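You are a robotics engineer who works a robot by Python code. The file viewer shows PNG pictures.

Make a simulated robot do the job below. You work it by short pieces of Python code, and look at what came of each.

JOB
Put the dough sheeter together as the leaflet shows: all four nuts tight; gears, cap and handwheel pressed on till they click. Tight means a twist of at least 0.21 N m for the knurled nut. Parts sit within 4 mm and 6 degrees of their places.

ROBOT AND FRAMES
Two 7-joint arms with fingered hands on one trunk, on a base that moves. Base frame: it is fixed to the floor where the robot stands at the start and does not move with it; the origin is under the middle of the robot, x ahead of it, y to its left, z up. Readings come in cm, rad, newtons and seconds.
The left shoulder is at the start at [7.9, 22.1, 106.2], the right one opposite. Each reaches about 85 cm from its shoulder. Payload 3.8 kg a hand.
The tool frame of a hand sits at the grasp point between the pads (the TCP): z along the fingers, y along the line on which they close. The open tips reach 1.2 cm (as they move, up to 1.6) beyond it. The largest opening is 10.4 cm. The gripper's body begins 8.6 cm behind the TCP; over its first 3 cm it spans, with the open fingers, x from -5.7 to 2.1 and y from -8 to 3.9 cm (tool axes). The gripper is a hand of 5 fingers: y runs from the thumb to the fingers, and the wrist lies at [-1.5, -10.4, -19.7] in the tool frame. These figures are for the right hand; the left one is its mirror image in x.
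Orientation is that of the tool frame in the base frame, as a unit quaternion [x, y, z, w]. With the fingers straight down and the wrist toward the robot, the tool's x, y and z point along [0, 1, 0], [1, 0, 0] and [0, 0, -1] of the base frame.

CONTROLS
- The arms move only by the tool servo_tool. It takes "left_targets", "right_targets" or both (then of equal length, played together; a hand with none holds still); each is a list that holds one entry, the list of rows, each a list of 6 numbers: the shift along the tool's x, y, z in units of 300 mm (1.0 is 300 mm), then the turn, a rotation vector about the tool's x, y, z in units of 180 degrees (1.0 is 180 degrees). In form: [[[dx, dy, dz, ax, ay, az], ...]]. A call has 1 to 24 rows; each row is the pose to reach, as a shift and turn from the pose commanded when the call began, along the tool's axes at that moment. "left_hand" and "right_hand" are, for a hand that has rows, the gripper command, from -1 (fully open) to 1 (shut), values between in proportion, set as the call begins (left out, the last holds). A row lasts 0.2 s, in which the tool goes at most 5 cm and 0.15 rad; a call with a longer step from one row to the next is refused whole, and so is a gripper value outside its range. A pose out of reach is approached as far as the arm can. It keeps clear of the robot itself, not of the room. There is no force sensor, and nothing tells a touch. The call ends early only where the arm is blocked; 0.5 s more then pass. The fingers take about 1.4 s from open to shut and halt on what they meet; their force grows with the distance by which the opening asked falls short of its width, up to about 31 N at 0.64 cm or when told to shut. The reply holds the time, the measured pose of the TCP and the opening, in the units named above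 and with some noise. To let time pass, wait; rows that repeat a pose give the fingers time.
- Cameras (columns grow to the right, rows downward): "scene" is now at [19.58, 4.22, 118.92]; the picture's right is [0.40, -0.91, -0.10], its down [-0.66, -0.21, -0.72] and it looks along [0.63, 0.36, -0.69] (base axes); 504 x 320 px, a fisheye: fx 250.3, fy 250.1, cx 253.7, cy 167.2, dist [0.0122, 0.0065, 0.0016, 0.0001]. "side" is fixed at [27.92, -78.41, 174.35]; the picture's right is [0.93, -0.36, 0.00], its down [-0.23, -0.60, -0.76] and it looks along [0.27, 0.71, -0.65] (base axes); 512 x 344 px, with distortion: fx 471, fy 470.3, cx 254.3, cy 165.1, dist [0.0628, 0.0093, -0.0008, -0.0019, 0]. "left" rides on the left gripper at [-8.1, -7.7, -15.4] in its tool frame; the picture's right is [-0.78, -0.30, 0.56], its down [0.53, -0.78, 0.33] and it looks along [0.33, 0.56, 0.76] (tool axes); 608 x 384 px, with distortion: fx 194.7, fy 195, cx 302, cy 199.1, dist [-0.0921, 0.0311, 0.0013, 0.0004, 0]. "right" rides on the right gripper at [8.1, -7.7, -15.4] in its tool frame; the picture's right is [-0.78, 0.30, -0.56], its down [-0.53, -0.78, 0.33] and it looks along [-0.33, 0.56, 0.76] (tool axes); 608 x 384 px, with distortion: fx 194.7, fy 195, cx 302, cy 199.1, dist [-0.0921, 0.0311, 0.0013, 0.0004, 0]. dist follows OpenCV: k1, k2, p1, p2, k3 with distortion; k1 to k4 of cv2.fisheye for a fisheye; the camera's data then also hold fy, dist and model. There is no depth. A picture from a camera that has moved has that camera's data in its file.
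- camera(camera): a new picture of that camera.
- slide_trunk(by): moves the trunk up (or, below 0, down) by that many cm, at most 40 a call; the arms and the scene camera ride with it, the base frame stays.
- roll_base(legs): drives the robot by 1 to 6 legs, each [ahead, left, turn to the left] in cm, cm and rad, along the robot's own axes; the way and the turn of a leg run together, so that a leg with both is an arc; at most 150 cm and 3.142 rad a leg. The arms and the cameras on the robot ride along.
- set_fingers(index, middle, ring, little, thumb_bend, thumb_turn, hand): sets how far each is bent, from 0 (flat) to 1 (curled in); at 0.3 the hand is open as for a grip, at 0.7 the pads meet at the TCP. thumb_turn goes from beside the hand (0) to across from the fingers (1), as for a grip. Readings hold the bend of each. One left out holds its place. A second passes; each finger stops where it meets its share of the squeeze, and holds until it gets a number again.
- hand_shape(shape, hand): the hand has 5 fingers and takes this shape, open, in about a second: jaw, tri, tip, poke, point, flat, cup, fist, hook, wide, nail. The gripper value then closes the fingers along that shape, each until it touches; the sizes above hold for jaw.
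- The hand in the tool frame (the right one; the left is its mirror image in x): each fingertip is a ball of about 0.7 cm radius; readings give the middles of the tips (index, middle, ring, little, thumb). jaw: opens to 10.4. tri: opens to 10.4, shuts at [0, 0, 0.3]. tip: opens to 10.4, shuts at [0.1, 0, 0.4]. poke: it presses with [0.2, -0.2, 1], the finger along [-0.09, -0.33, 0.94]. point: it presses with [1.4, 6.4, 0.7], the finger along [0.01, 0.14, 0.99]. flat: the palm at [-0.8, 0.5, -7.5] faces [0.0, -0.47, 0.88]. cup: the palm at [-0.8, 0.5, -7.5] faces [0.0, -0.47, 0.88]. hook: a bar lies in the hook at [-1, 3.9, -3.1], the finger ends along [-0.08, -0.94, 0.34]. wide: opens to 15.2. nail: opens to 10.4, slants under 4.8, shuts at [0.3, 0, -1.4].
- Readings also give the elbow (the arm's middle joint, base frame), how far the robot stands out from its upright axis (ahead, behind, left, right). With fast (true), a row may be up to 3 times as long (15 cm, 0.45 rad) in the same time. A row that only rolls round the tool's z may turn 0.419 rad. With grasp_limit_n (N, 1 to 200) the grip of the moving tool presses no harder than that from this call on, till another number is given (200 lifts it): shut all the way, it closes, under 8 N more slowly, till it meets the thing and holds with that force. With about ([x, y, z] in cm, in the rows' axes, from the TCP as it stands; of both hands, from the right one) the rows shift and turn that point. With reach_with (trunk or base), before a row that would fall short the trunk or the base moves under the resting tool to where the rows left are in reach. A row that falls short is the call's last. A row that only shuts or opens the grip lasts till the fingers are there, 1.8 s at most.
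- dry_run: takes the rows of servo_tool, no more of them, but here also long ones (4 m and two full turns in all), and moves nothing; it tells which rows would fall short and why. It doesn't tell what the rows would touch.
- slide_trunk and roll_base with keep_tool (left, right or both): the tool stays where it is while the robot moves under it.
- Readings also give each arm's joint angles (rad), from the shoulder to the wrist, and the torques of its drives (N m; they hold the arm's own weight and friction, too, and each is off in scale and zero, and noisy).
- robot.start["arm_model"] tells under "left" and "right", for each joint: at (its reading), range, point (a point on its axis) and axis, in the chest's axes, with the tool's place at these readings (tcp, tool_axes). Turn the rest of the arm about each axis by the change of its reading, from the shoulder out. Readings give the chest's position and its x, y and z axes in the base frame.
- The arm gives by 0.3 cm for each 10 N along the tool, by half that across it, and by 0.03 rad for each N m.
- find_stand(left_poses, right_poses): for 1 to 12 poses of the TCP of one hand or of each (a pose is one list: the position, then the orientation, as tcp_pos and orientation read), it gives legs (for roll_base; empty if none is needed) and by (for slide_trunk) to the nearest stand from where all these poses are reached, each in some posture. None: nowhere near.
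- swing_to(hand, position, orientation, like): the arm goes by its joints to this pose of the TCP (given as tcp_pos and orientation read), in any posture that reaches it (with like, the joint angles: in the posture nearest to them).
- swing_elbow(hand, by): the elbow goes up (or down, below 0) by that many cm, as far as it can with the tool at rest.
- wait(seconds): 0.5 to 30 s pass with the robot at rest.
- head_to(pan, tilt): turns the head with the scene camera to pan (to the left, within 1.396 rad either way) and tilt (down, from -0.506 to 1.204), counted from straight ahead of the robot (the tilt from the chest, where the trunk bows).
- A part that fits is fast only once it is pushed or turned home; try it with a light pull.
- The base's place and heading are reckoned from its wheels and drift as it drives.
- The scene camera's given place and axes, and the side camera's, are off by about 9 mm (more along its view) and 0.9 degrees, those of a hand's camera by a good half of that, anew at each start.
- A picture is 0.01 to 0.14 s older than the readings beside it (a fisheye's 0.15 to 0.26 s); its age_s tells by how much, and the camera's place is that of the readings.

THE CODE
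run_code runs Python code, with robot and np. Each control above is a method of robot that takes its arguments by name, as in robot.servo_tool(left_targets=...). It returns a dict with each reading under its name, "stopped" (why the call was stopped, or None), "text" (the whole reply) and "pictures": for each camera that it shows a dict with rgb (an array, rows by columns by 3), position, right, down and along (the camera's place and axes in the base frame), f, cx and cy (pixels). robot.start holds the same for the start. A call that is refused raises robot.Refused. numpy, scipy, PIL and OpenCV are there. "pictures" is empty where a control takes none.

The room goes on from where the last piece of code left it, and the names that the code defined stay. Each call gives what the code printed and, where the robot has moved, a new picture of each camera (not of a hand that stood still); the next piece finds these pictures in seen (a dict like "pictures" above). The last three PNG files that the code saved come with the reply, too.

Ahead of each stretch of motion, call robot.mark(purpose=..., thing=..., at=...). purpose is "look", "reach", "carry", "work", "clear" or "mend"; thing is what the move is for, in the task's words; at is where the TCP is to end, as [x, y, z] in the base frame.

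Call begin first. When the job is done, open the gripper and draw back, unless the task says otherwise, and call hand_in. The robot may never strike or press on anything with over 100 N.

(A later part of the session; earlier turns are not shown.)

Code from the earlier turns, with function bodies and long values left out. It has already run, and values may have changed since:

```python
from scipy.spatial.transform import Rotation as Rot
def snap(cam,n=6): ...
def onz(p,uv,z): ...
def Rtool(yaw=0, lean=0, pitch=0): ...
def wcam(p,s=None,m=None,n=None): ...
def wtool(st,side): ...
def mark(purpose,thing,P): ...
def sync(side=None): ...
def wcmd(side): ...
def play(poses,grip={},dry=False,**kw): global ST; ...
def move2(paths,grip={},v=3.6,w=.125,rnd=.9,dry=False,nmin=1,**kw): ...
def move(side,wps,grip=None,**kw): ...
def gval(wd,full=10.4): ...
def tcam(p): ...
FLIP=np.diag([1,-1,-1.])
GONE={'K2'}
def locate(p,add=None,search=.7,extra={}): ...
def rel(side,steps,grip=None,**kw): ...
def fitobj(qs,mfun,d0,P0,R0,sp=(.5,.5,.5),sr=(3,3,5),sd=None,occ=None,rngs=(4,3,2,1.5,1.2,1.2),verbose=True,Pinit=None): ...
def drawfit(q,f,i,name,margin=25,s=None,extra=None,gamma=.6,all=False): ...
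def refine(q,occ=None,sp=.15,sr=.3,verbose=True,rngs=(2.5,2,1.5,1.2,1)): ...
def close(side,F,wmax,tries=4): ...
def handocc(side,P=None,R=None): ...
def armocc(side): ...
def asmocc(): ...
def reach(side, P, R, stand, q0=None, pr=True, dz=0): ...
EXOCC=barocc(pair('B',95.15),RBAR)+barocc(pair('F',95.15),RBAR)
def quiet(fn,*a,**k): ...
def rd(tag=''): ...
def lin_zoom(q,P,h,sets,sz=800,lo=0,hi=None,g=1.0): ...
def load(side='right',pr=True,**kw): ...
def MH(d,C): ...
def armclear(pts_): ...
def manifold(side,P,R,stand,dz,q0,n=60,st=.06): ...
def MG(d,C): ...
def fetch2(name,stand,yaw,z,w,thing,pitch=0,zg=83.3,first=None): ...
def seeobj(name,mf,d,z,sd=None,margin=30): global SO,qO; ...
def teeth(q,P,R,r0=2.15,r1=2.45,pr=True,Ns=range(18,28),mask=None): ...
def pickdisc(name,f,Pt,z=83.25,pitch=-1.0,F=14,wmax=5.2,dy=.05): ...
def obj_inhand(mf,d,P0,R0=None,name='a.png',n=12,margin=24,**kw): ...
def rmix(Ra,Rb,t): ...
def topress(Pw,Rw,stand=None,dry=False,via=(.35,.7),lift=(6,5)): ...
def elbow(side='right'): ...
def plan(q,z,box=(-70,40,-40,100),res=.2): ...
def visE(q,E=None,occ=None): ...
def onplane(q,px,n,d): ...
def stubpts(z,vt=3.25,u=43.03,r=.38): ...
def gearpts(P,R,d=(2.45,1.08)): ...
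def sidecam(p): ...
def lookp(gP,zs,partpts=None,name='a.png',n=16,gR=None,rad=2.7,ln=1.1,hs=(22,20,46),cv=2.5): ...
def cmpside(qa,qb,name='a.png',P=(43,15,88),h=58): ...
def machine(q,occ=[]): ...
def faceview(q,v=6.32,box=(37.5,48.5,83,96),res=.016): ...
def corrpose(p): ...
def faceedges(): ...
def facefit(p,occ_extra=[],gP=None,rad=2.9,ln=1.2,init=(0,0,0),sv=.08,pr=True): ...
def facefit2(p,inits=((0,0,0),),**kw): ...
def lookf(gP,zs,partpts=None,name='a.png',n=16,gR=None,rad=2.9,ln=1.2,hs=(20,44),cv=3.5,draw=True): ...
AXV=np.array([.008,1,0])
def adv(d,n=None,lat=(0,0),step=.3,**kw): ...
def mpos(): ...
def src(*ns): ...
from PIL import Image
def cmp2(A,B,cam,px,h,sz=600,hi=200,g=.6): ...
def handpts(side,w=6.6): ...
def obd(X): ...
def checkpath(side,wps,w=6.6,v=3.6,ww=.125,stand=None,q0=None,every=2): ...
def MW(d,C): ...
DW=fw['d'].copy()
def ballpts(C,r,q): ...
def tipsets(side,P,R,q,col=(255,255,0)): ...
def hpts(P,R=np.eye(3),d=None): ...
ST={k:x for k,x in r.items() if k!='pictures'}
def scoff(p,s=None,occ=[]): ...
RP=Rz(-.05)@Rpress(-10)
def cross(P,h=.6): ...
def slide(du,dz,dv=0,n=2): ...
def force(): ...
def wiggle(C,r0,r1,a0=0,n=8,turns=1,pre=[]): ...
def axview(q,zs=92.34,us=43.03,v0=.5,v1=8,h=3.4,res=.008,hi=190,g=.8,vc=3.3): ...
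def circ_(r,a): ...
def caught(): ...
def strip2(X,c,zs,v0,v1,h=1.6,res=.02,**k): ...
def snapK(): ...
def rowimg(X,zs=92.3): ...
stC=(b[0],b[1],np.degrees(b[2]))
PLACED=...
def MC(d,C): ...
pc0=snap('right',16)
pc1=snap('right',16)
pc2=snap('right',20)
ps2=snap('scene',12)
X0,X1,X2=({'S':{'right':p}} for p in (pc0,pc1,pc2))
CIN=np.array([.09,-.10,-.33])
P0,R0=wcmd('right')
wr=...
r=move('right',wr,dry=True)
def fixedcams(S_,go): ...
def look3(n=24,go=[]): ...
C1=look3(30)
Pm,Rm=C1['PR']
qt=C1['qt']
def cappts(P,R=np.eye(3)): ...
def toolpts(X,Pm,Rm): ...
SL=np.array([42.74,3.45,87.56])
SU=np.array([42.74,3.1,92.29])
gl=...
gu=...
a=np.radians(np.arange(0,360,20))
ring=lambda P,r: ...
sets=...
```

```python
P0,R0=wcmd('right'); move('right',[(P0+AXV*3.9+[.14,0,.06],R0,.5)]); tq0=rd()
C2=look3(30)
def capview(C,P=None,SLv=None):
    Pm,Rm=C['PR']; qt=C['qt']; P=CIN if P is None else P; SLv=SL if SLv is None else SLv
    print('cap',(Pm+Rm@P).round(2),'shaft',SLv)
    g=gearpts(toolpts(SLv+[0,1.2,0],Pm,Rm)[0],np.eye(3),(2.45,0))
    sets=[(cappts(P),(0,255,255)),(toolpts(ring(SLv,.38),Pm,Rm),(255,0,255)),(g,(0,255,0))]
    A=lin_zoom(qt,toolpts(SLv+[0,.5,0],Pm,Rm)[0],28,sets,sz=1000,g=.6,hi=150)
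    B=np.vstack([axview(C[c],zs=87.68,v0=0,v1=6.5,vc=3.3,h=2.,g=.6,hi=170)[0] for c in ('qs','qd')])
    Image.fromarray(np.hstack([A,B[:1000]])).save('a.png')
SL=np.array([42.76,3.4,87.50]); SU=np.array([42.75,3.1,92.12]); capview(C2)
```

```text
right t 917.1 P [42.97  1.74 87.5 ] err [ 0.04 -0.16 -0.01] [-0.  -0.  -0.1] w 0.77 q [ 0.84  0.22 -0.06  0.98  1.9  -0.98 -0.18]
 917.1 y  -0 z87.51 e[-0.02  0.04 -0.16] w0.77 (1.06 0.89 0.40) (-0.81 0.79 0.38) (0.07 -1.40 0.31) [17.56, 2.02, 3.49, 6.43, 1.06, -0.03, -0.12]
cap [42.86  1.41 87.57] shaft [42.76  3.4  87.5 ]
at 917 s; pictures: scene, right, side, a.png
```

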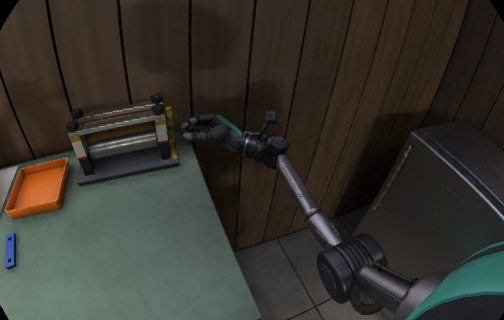

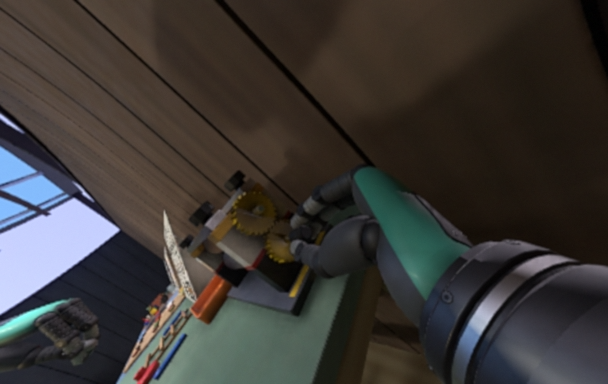

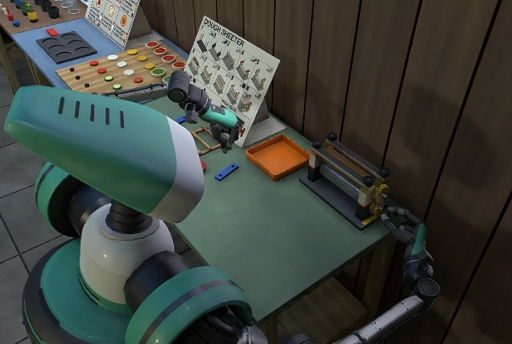

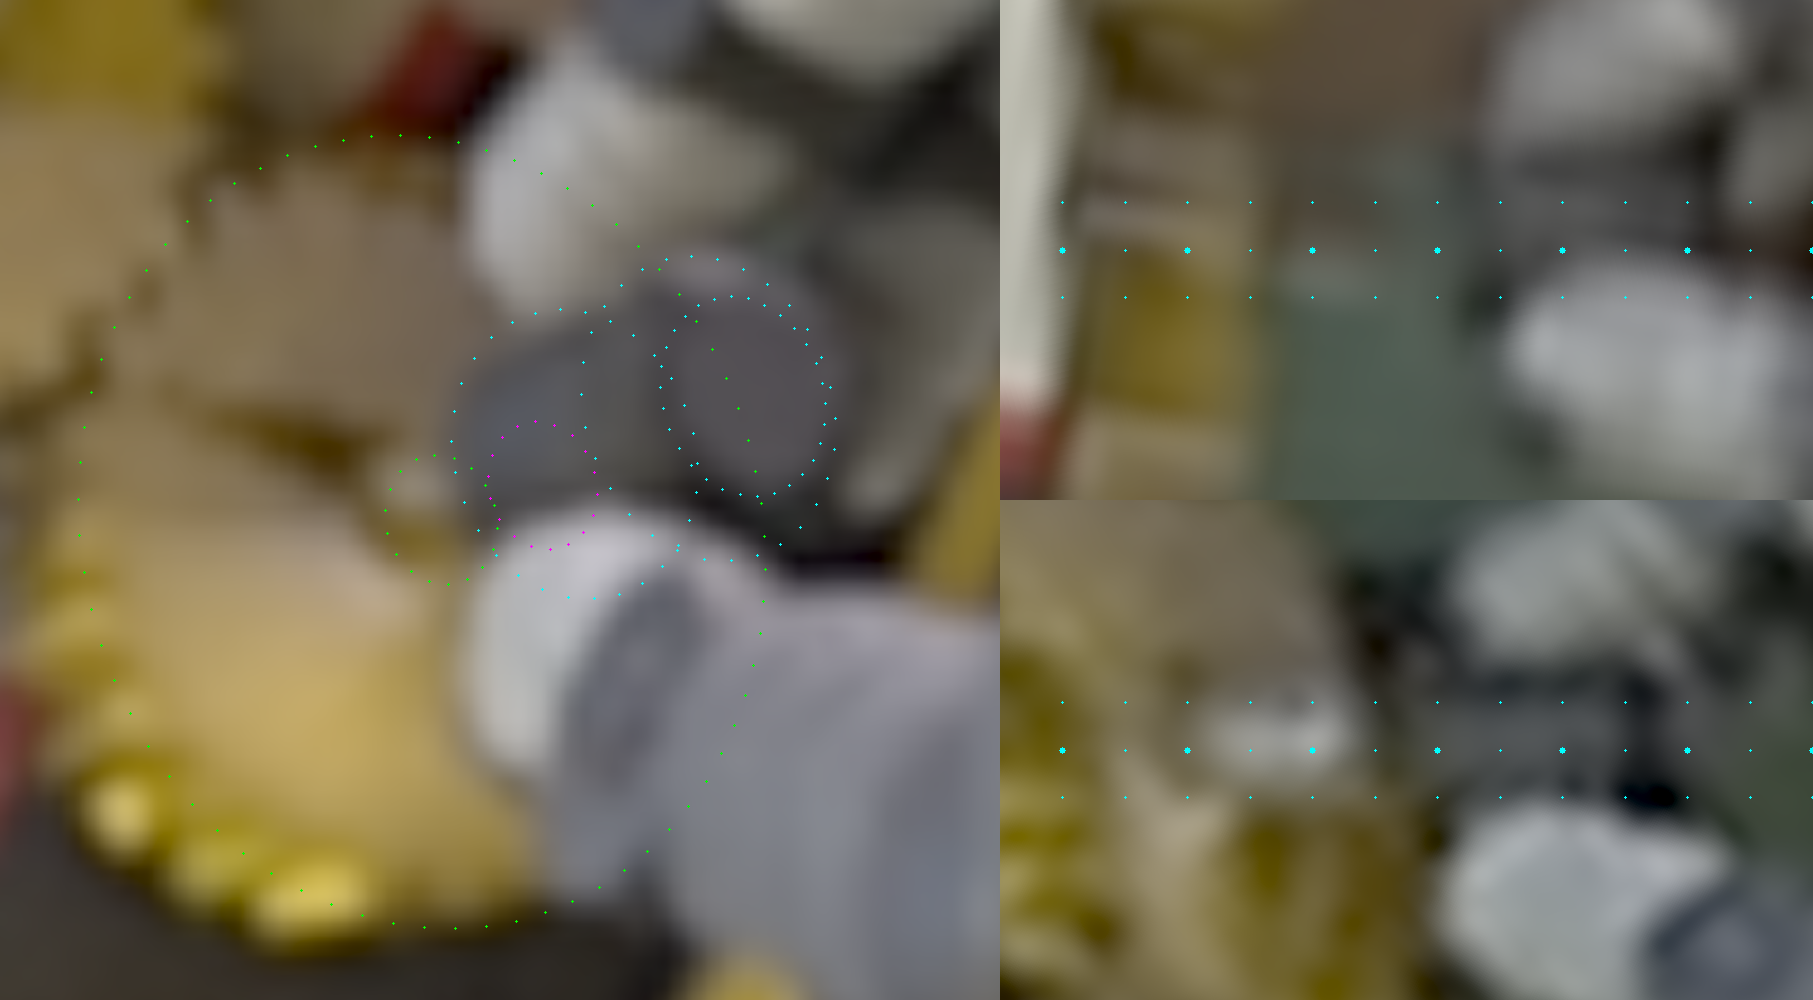

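```python
mark('work','cap',[42.9,3.5,87.5])
F=slide(-.04,-.02,.65,n=2)
F=slide(0,0,.4,n=2)
C3=look3(20); capview(C3)
```

```text
917.8 y  -0 z87.49 e[ 0.01  0.13 -0.23] w0.77 (1.06 0.89 0.40) (-0.81 0.79 0.38) (0.07 -1.40 0.31) [17.81, 2.3, 3.44, 6.3, 1.06, -0.14, -0.07]
   cmd [42.9   2.55 87.49] err [ 0.12 -0.23  0.03] F world [-0.6 -0.3  0.1]
 918.6 y  -0 z87.49 e[ 0.02  0.12 -0.13] w0.77 (1.06 0.89 0.40) (-0.81 0.79 0.38) (0.07 -1.40 0.31) [18.38, 2.18, 3.55, 6.18, 1.09, -0.06, -0.12]
   cmd [42.9   2.95 87.49] err [ 0.11 -0.13  0.04] F world [ 0.1 -0.1  0.2]
cap [42.9   2.49 87.6 ] shaft [42.76  3.4  87.5 ]
at 919 s; pictures: scene, right, side, a.png
```

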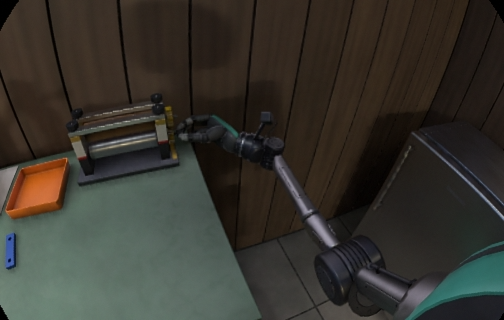

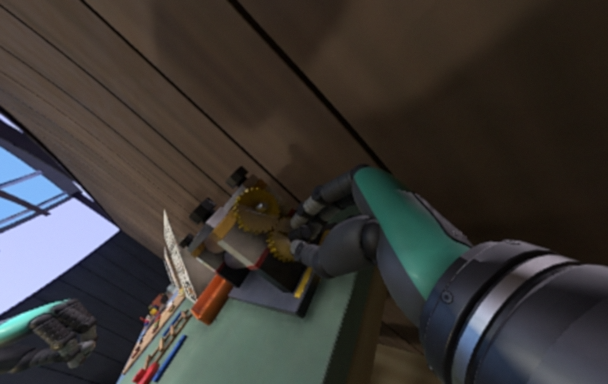

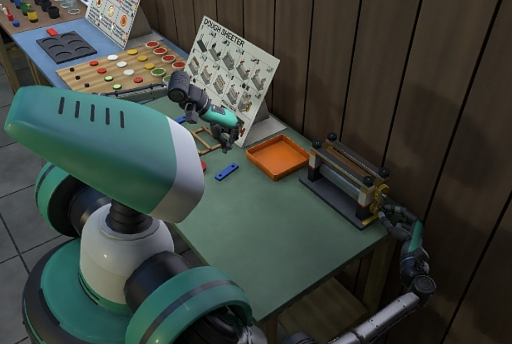

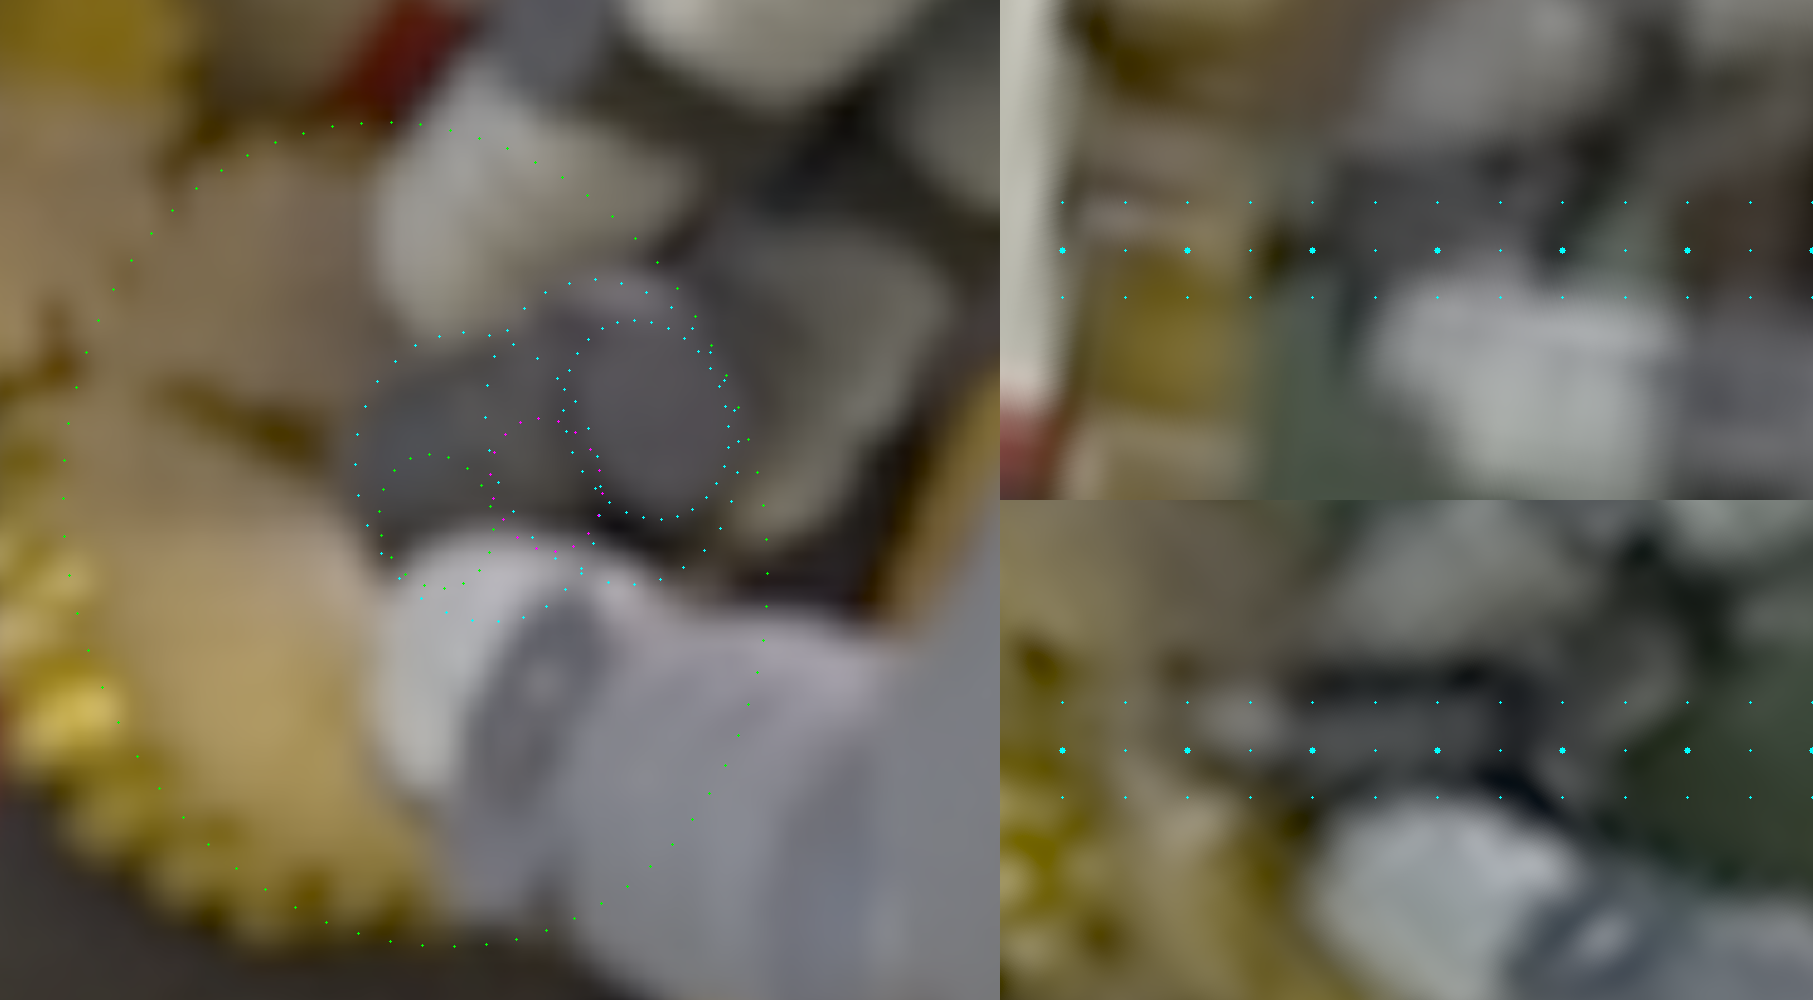

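```python
F=adv(.7,step=.35); CC=[look3(8)]
for i in range(6):
    F=adv(.22); CC.append(look3(8))
    if F[1]>8: break
def caprow(C):
    return np.hstack([axview(C['qs'],zs=88,v0=22.5,v1=27,vc=24.7,h=1.6,res=.0125,g=.6)[0]]+[axview(C[c],zs=87.68,v0=1.5,v1=6.5,vc=3.3,h=1.6,res=.0125,g=.6,hi=170)[0] for c in ('qs','qd')]+[lin_zoom(C['qt'],CIN+[0,0,.8],18,[],sz=256,g=.6,hi=150)])
Image.fromarray(np.vstack([caprow(C) for C in [C3]+CC])).save('a.png')
```

```text
919.2 y  -0 z87.49 e[ 0.08  0.   -0.23] w0.77 (1.06 0.89 0.40) (-0.81 0.79 0.38) (0.07 -1.40 0.31) [17.98, 1.6, 2.86, 6.32, 1.02, -0.29, -0.13]
   cmd [42.91  3.65 87.49] err [-0.01 -0.23  0.08] F world [-0.5  1.1  0. ] M [ 0.01 -0.    0.01]
 920.1 y  -0 z87.49 e[-0.08  0.06 -0.4 ] w0.88 (0.84 1.01 0.43) (-0.81 0.79 0.38) (0.13 -1.39 0.36) [17.87, 0.74, 2.38, 6.21, 0.92, -0.42, -0.13]
   cmd [42.91  3.87 87.49] err [ 0.07 -0.4  -0.07] F world [-0.4  2.6 -0.3] M [ 0.01 -0.    0.03]
 921.0 y  -0 z87.49 e[-0.09  0.07 -0.57] w0.85 (0.82 0.95 0.27) (-0.85 0.76 0.38) (0.13 -1.39 0.36) [18.9, -0.43, 2.12, 6.59, 1.09, -0.53, -0.14]
   cmd [42.91  4.09 87.49] err [ 0.09 -0.57 -0.08] F world [0.1 4.4 0.8] M [ 0.01  0.   -0.01]
 921.7 y  -0 z87.49 e[-0.01  0.08 -0.65] w0.86 (0.82 0.90 0.24) (-0.93 0.61 0.26) (0.13 -1.39 0.36) [18.84, -1.74, 0.92, 7.02, 1.02, -0.8, -0.13]
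   cmd [42.91  4.31 87.49] err [ 0.09 -0.65  0.  ] F world [0.1 7.2 0.9] M [ 0.01 -0.    0.03]
 922.4 y  -0 z87.49 e[-0.01  0.09 -0.82] w0.87 (0.82 0.90 0.24) (-0.93 0.61 0.26) (0.03 -1.35 0.31) [18.31, -3.25, -0.08, 7.47, 0.88, -0.95, -0.15]
   cmd [42.91  4.53 87.49] err [ 0.09 -0.82  0.01] F world [ 0.6 10.   0.7] M [ 0.   -0.    0.04]
at 922 s; pictures: scene, right, side, a.png
```

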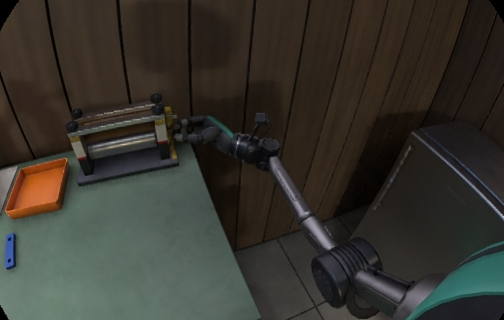

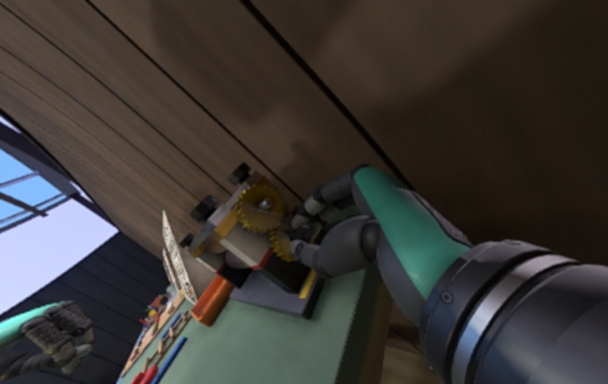

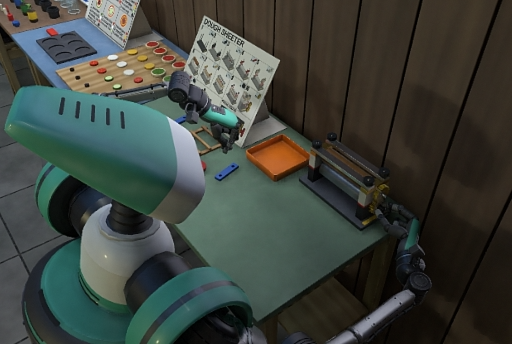

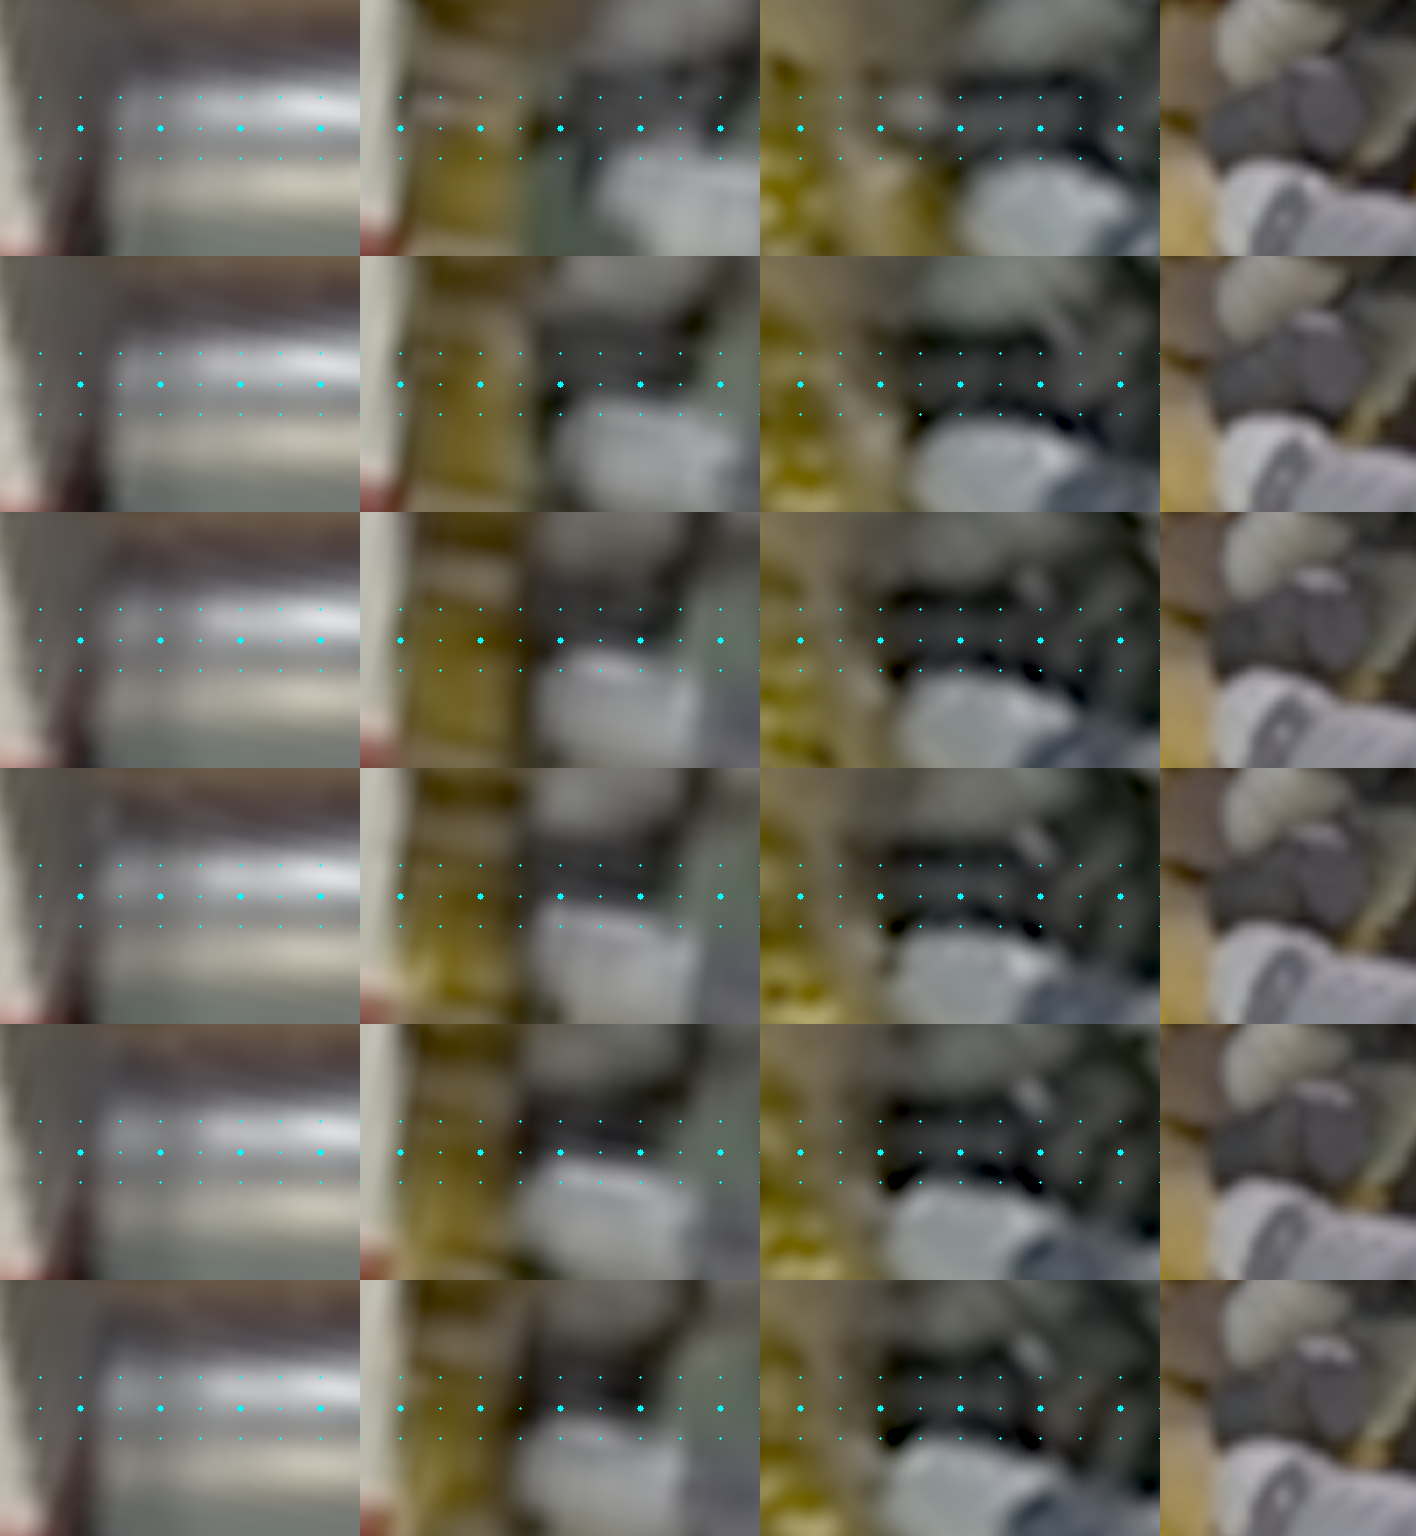

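```python
mark('work','cap (light pull)',[42.9,3.3,87.5])
F=adv(-1.15,step=.4); CP=[look3(10)]
if F[1]>-3.3: F=adv(-.2); CP.append(look3(10))
Image.fromarray(np.vstack([caprow(C) for C in [CC[0],CC[-1]]+CP])).save('a.png')
```

```text
923.5 y  -0 z87.49 e[0.   0.03 0.  ] w0.85 (0.93 0.96 0.40) (-1.05 0.90 0.48) (0.00 -1.28 0.31) [18.06, 3.35, 4.27, 5.63, 1.07, -0.05, -0.11]
   cmd [42.9   3.38 87.49] err [0.03 0.   0.01] F world [-1.  -2.5 -0.3] M [ 0.01 -0.    0.01]
 924.0 y  -0 z87.49 e[0.03 0.19 0.04] w0.76 (0.93 0.96 0.40) (-0.98 0.76 0.37) (0.00 -1.28 0.31) [17.07, 4.94, 5.28, 6.02, 1.2, 0.11, -0.08]
   cmd [42.9   3.18 87.49] err [0.18 0.04 0.06] F world [-2.2 -5.7 -0.1] M [ 0.   -0.    0.01]
at 924 s; pictures: scene, right, side, a.png
```

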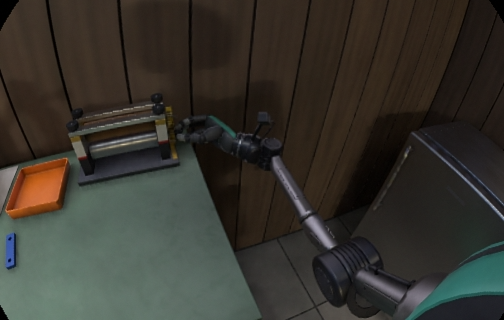

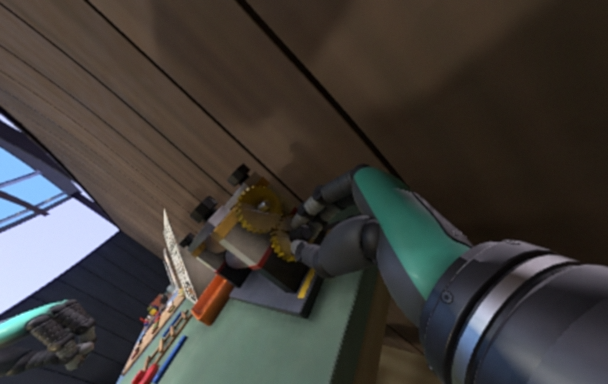

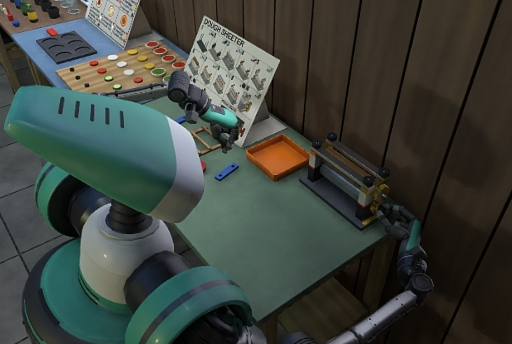

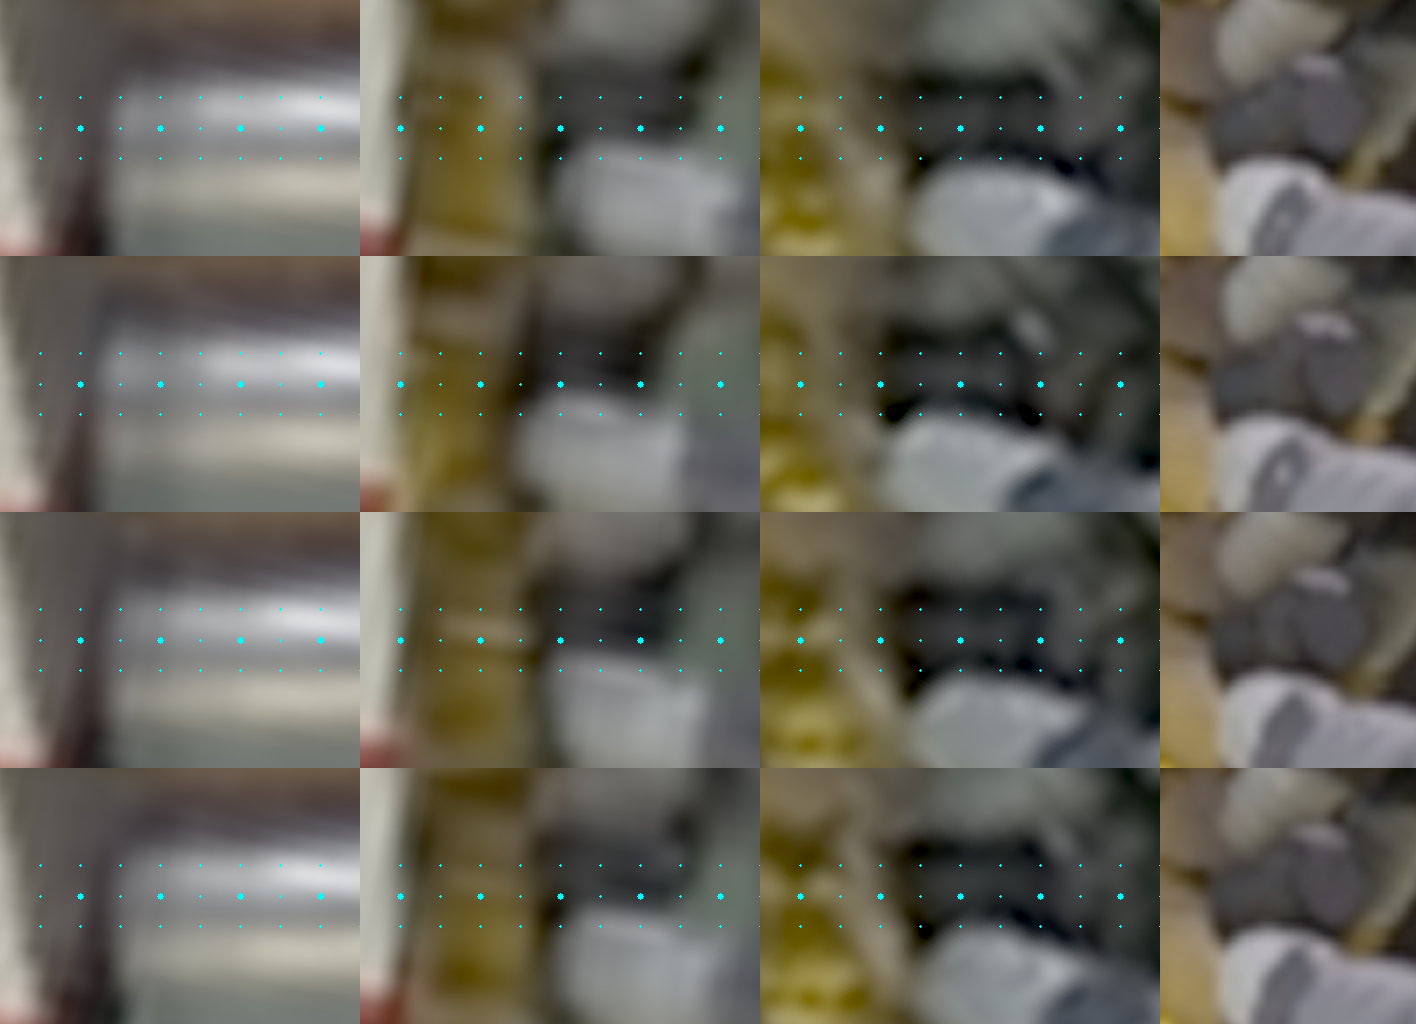

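```python
mark('clear','cap',[42.9,0,87.5])
R0=wcmd('right')[1]
quiet(play,{'right':[(np.array([42.92,3.45,87.49]),R0),(np.array([42.93,3.68,87.49]),R0)]}); force()
quiet(play,{'right':[(np.array([42.93,3.55,87.49]),R0),(np.array([42.93,3.5,87.49]),R0),(np.array([42.93,3.3,87.49]),R0)]},{'right':gval(3.8)},grasp_limit_n=200); rd()
C4=look3(16); Image.fromarray(np.vstack([caprow(C) for C in [CP[-1],C4]])).save('b.png')
pL=snap('left',16); qL=locate(pL)
fw2=fitobj([qL],MW,DW,np.r_[onz(qL,[309,326],85.06)[0][:2],85.06],np.eye(3),sp=(.7,.7,.05),sr=(.01,.01,.01),rngs=(5,4,3,2,1.5,1.2,1)); print(fw2['P'].round(2)); drawfit(qL,fw2,0,'a.png',margin=40)
sync('left'); print(wcmd('left')[0].round(1))
yv=np.array([.985,0,.174]); zv=np.array([0,-1.,0]); RLh=Rot.from_matrix(np.c_[np.cross(yv,zv),yv,zv]).as_matrix()
for P in ([25,8,95],[25,8,98],[22,10,97],[28,8,97]):
    reach('right',np.array(P,float),RP,stC); reach('left',np.array(P,float)+[0,2.7,0],RLh,stC,q0=[.6,.6,0,1.8,1.9,-1,0])
for yaw in (10,-10,-30): reach('left',np.r_[fw2['P'][:2],84.7],Rtool(yaw),stC)
```

```text
t 924.9 cmd [42.93  3.68 87.49] err [ 0.04 -0.42  0.05] F [-0.8  2.2  1.1]
 926.0 y  -0 z87.49 e[-0.01  0.06 -0.17] w3.24 (0.92 2.36 0.37) (-0.91 2.49 0.37) (0.03 -2.57 0.32) [18.06, 2.43, 3.46, 6.01, 1.1, -0.13, -0.14]
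 pnp left 3 med 0.06 max 0.2 [0.08 0.01 0.02] [ 4.6 -2.1 -3. ]
fit n [124] med 0.14 px dP [ 0.34  0.22 -0.02] dR [-0. -0.  0.] sd [0.02 0.03 0.04] [0. 0. 0.] d 
[16.   52.27 85.04]
[18.9 39.9 96.1]
(np.float64(-26.510271344690402), np.float64(12.483977423384207), np.float64(1.0737767222337806)) [25.  8. 95.] err 0.0 0.0 d 38 [ 0.26  0.36 -0.11  2.04  1.59 -0.69  0.42] elbow [-15. -20.  81.]
(np.float64(-26.510271344690402), np.float64(12.483977423384207), np.float64(1.0737767222337806)) [25.  10.7 95. ] err 0.0 0.0 d 39 [ 0.41  0.41 -0.4   2.    1.46 -0.48  0.55] elbow [-13.  45.  82.]
(np.float64(-26.510271344690402), np.float64(12.483977423384207), np.float64(1.0737767222337806)) [25.  8. 98.] err 0.0 0.0 d 36 [ 0.31  0.42 -0.12  2.09  1.54 -0.67  0.56] elbow [-14. -21.  81.]
(np.float64(-26.510271344690402), np.float64(12.483977423384207), np.float64(1.0737767222337806)) [25.  10.7 98. ] err 0.0 0.0 d 38 [ 0.48  0.47 -0.43  2.04  1.36 -0.46  0.74] elbow [-11.  47.  83.]
(np.float64(-26.510271344690402), np.float64(12.483977423384207), np.float64(1.0737767222337806)) [22. 10. 97.] err 0.0 0.0 d 34 [ 0.22  0.44 -0.17  2.18  1.48 -0.59  0.59] elbow [-16. -22.  81.]
(np.float64(-26.510271344690402), np.float64(12.483977423384207), np.float64(1.0737767222337806)) [22.  12.7 97. ] err 0.0 0.0 d 35 [ 0.33  0.49 -0.34  2.15  1.43 -0.48  0.66] elbow [-15.  48.  82.]
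(np.float64(-26.510271344690402), np.float64(12.483977423384207), np.float64(1.0737767222337806)) [28.  8. 97.] err 0.0 0.0 d 40 [ 0.39  0.37 -0.13  1.96  1.57 -0.7   0.48] elbow [-11. -20.  81.]
(np.float64(-26.510271344690402), np.float64(12.483977423384207), np.float64(1.0737767222337806)) [28.  10.7 97. ] err 0.0 0.0 d 41 [ 0.53  0.4  -0.42  1.91  1.46 -0.5   0.6 ] elbow [-9. 45. 83.]
(np.float64(-26.510271344690402), np.float64(12.483977423384207), np.float64(1.0737767222337806)) [16.  52.3 84.7] err 0.0 0.0 d 31 [ 0.91  1.91 -0.92  2.3   1.1  -0.77  0.92] elbow [-24.  63. 115.]
(np.float64(-26.510271344690402), np.float64(12.483977423384207), np.float64(1.0737767222337806)) [16.  52.3 84.7] err 0.0 0.0 d 34 [ 0.97  1.92 -0.99  2.2   1.5  -0.62  0.25] elbow [-25.  63. 115.]
(np.float64(-26.510271344690402), np.float64(12.483977423384207), np.float64(1.0737767222337806)) [16.  52.3 84.7] err 0.0 0.0 d 37 [ 1.15  1.84 -1.13  2.07  1.89 -0.73 -0.43] elbow [-24.  63. 112.]
at 926 s; pictures: scene, right, side, b.png, a.png
```

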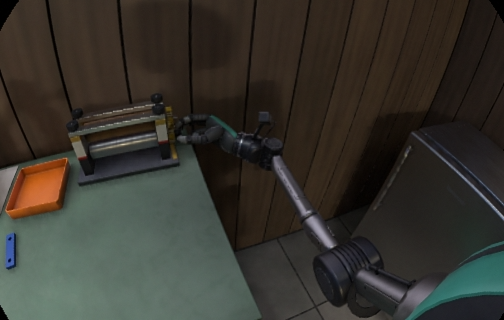

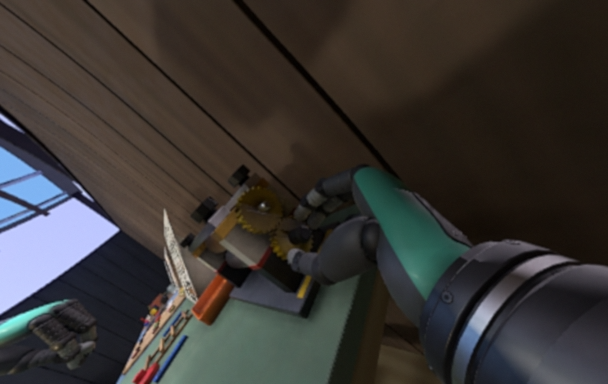

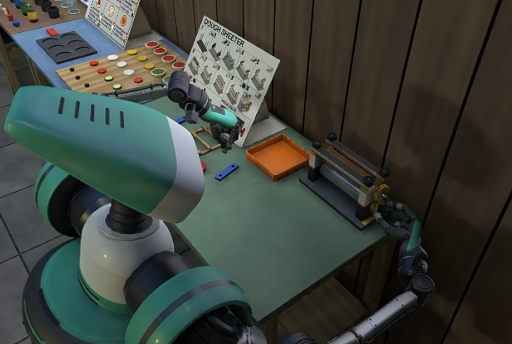

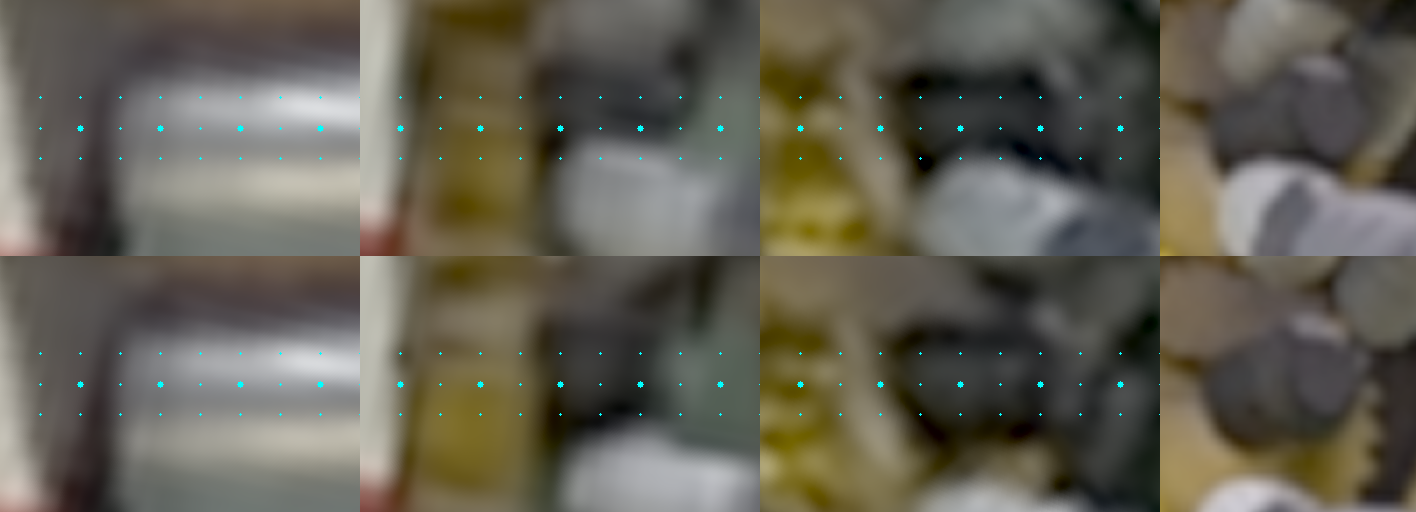

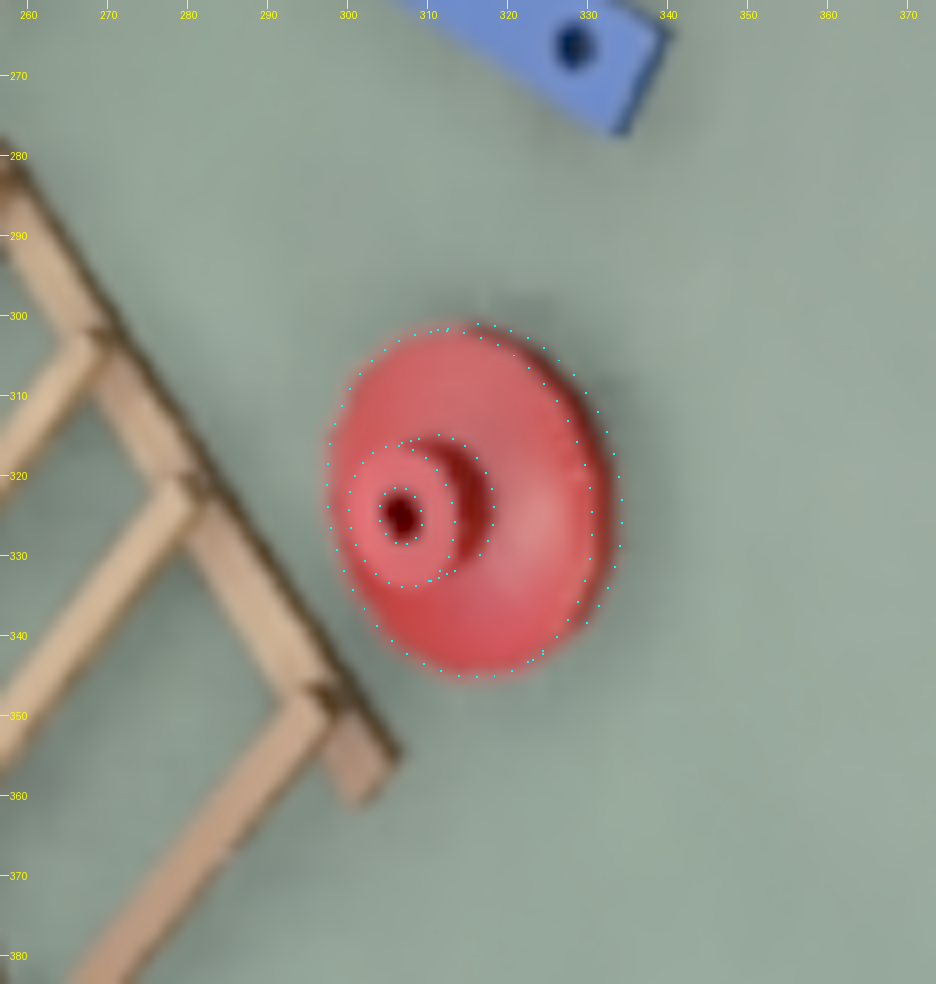

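```python
PW=fw2['P'].copy(); RL=Rtool(-15); PHO=np.array([23,8,96.])
wr=[(np.array([42.9,-.3,87.7]),RP,.6),(np.array([37,-3,91]),RP),(np.array([26,0,95.5]),RP),(PHO-[0,4.5,0],RP)]
wl=[(np.r_[PW[:2]+[.8,-3.5],93],Rtool(-18)),(np.r_[PW[:2],88.6],RL)]
checkpath('right',wr,w=7.4,every=3); checkpath('left',wl,w=4.4,every=3)
r=move2({'right':wr,'left':wl},dry=True)
if 'every row is in reach' in r['text']:
    mark('mend','handwheel (dropped; pick it up again)',np.r_[PW[:2],84.7])
    move2({'right':wr,'left':wl},{'right':gval(7.4),'left':gval(4.4)},grasp_limit_n=200); elbow(); elbow('left')
```

```text
0 [42.9  2.7 87.5] shafts 0.9 arm 6.4 elbow [  0. -13.  86.] err 0.0 mg 0.54
3 [39.6 -1.5 89.5] shafts 3.5 arm 8.3 elbow [ -3. -15.  84.] err 0.0 mg 0.60
6 [30.7 -1.2 93.6] shafts 5.5 arm 13.4 elbow [-11. -18.  81.] err 0.0 mg 0.68
9 [23.6  2.8 95.9] mach 8.8 arm 14.4 elbow [-17. -19.  80.] err 0.0 mg 0.44
10 [23.   3.5 96. ] mach 9.1 arm 13.9 elbow [-17. -19.  80.] err 0.0 mg 0.41
0 [18.7 40.8 95.8] table 12.6 arm 23.8 elbow [-17.  64. 108.] err 0.0 mg 0.29
3 [17.  48.1 92.6] table 9.4 arm 24.7 elbow [-24.  63. 113.] err 0.0 mg 0.30
6 [16.  52.3 88.6] table 5.4 arm 20.7 elbow [-26.  63. 112.] err 0.0 mg 0.34
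every row is in reach
left fingertips at the last pose, as now bent (base frame): [[50.1, 30.6, 88.6], [49.8, 32.2, 88.8], [49.9, 33.7, 95.2], [49.8, 34.9, 95.7], [51.5, 31.3, 89.1]]
right fingertips at the last pose, as now bent (base frame): [[73.3, -12.5, 97.3], [73.7, -12.4, 95.5], [73.0, -19.5, 93.4], [73.1, -20.0, 92.3], [68.8, -14.0, 95.5]]
right t 928.7 P [22.9   3.31 96.1 ] err [-0.1  -0.19  0.1 ] [ 0.1 -0.1 -0.3] w 7.4 q [ 0.16  0.48  0.02  2.12  1.74 -0.7   0.4 ]
left t 928.7 P [15.89 52.27 88.62] err [-0.11  0.01  0.02] [ 0.4  0.2 -0.1] w 2.53 q [ 1.05  1.94 -0.94  2.18  1.71 -0.72  0.03]
elbow [-17.4 -23.2  81.8] wrist [ 12.8 -16.4  92.9] clear 14.1 chest [-23.3  12.3 108.7] [ 0.16  0.48  0.02  2.12  1.74 -0.7   0.4 ]
elbow [-25.4  62.5 114.7] wrist [  6.3  56.3 108.5] clear 20.9 chest [-23.3  12.3 108.7] [ 1.05  1.94 -0.94  2.18  1.71 -0.72  0.03]
at 929 s; pictures: scene, right, left, side
```

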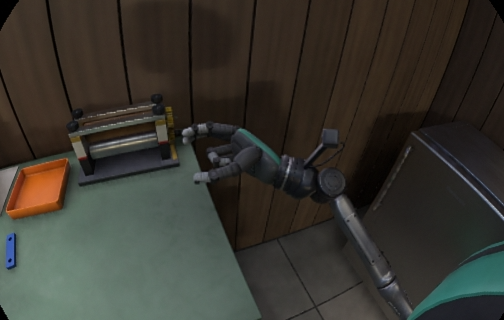

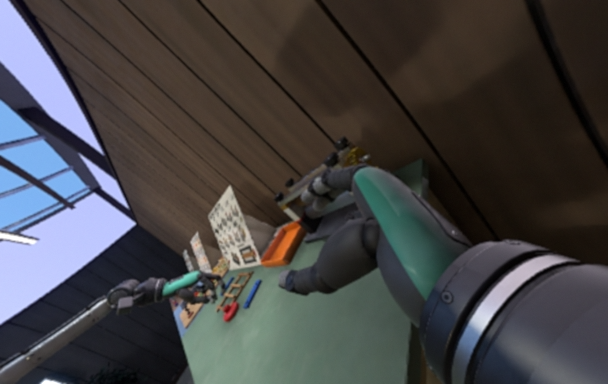

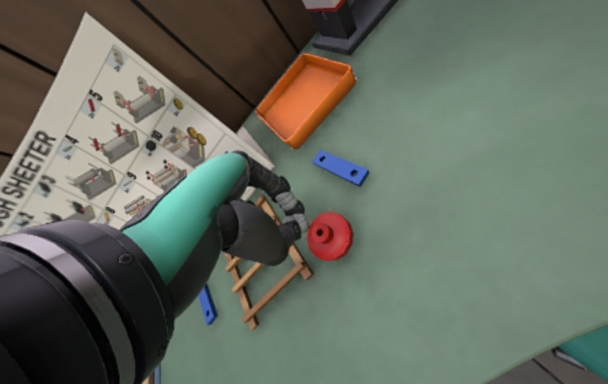

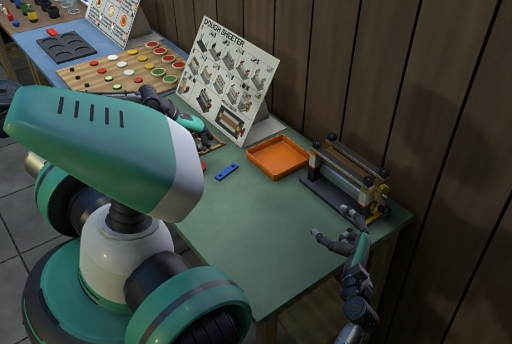

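```python
print(ST['left_fingertips'],ST['left_bend'],ST['left_gripper_width'],ST['left_shape'])
pL=snap('left',12); Image.fromarray(lin_zoom(tcam(pL),np.array([0,0,-1.5]),60,[],g=.6,hi=180)).save('a.png')
pR=snap('right',12); Image.fromarray(lin_zoom(wcam(pR),wtool(ST,'left')[0]+[0,0,2],30,[],g=.6,hi=180)).save('b.png')
```

```text
[[-0.5, -0.42, -0.58], [0.83, 2.91, 0.4], [2.53, -0.75, -5.54], [3.6, -0.74, -6.17], [-0.03, 0.63, -0.81]] [0.76, 0.53, 0.95, 0.96, 0.83, 1.0] 2.53 tri
at 932 s; pictures: a.png, b.png
```

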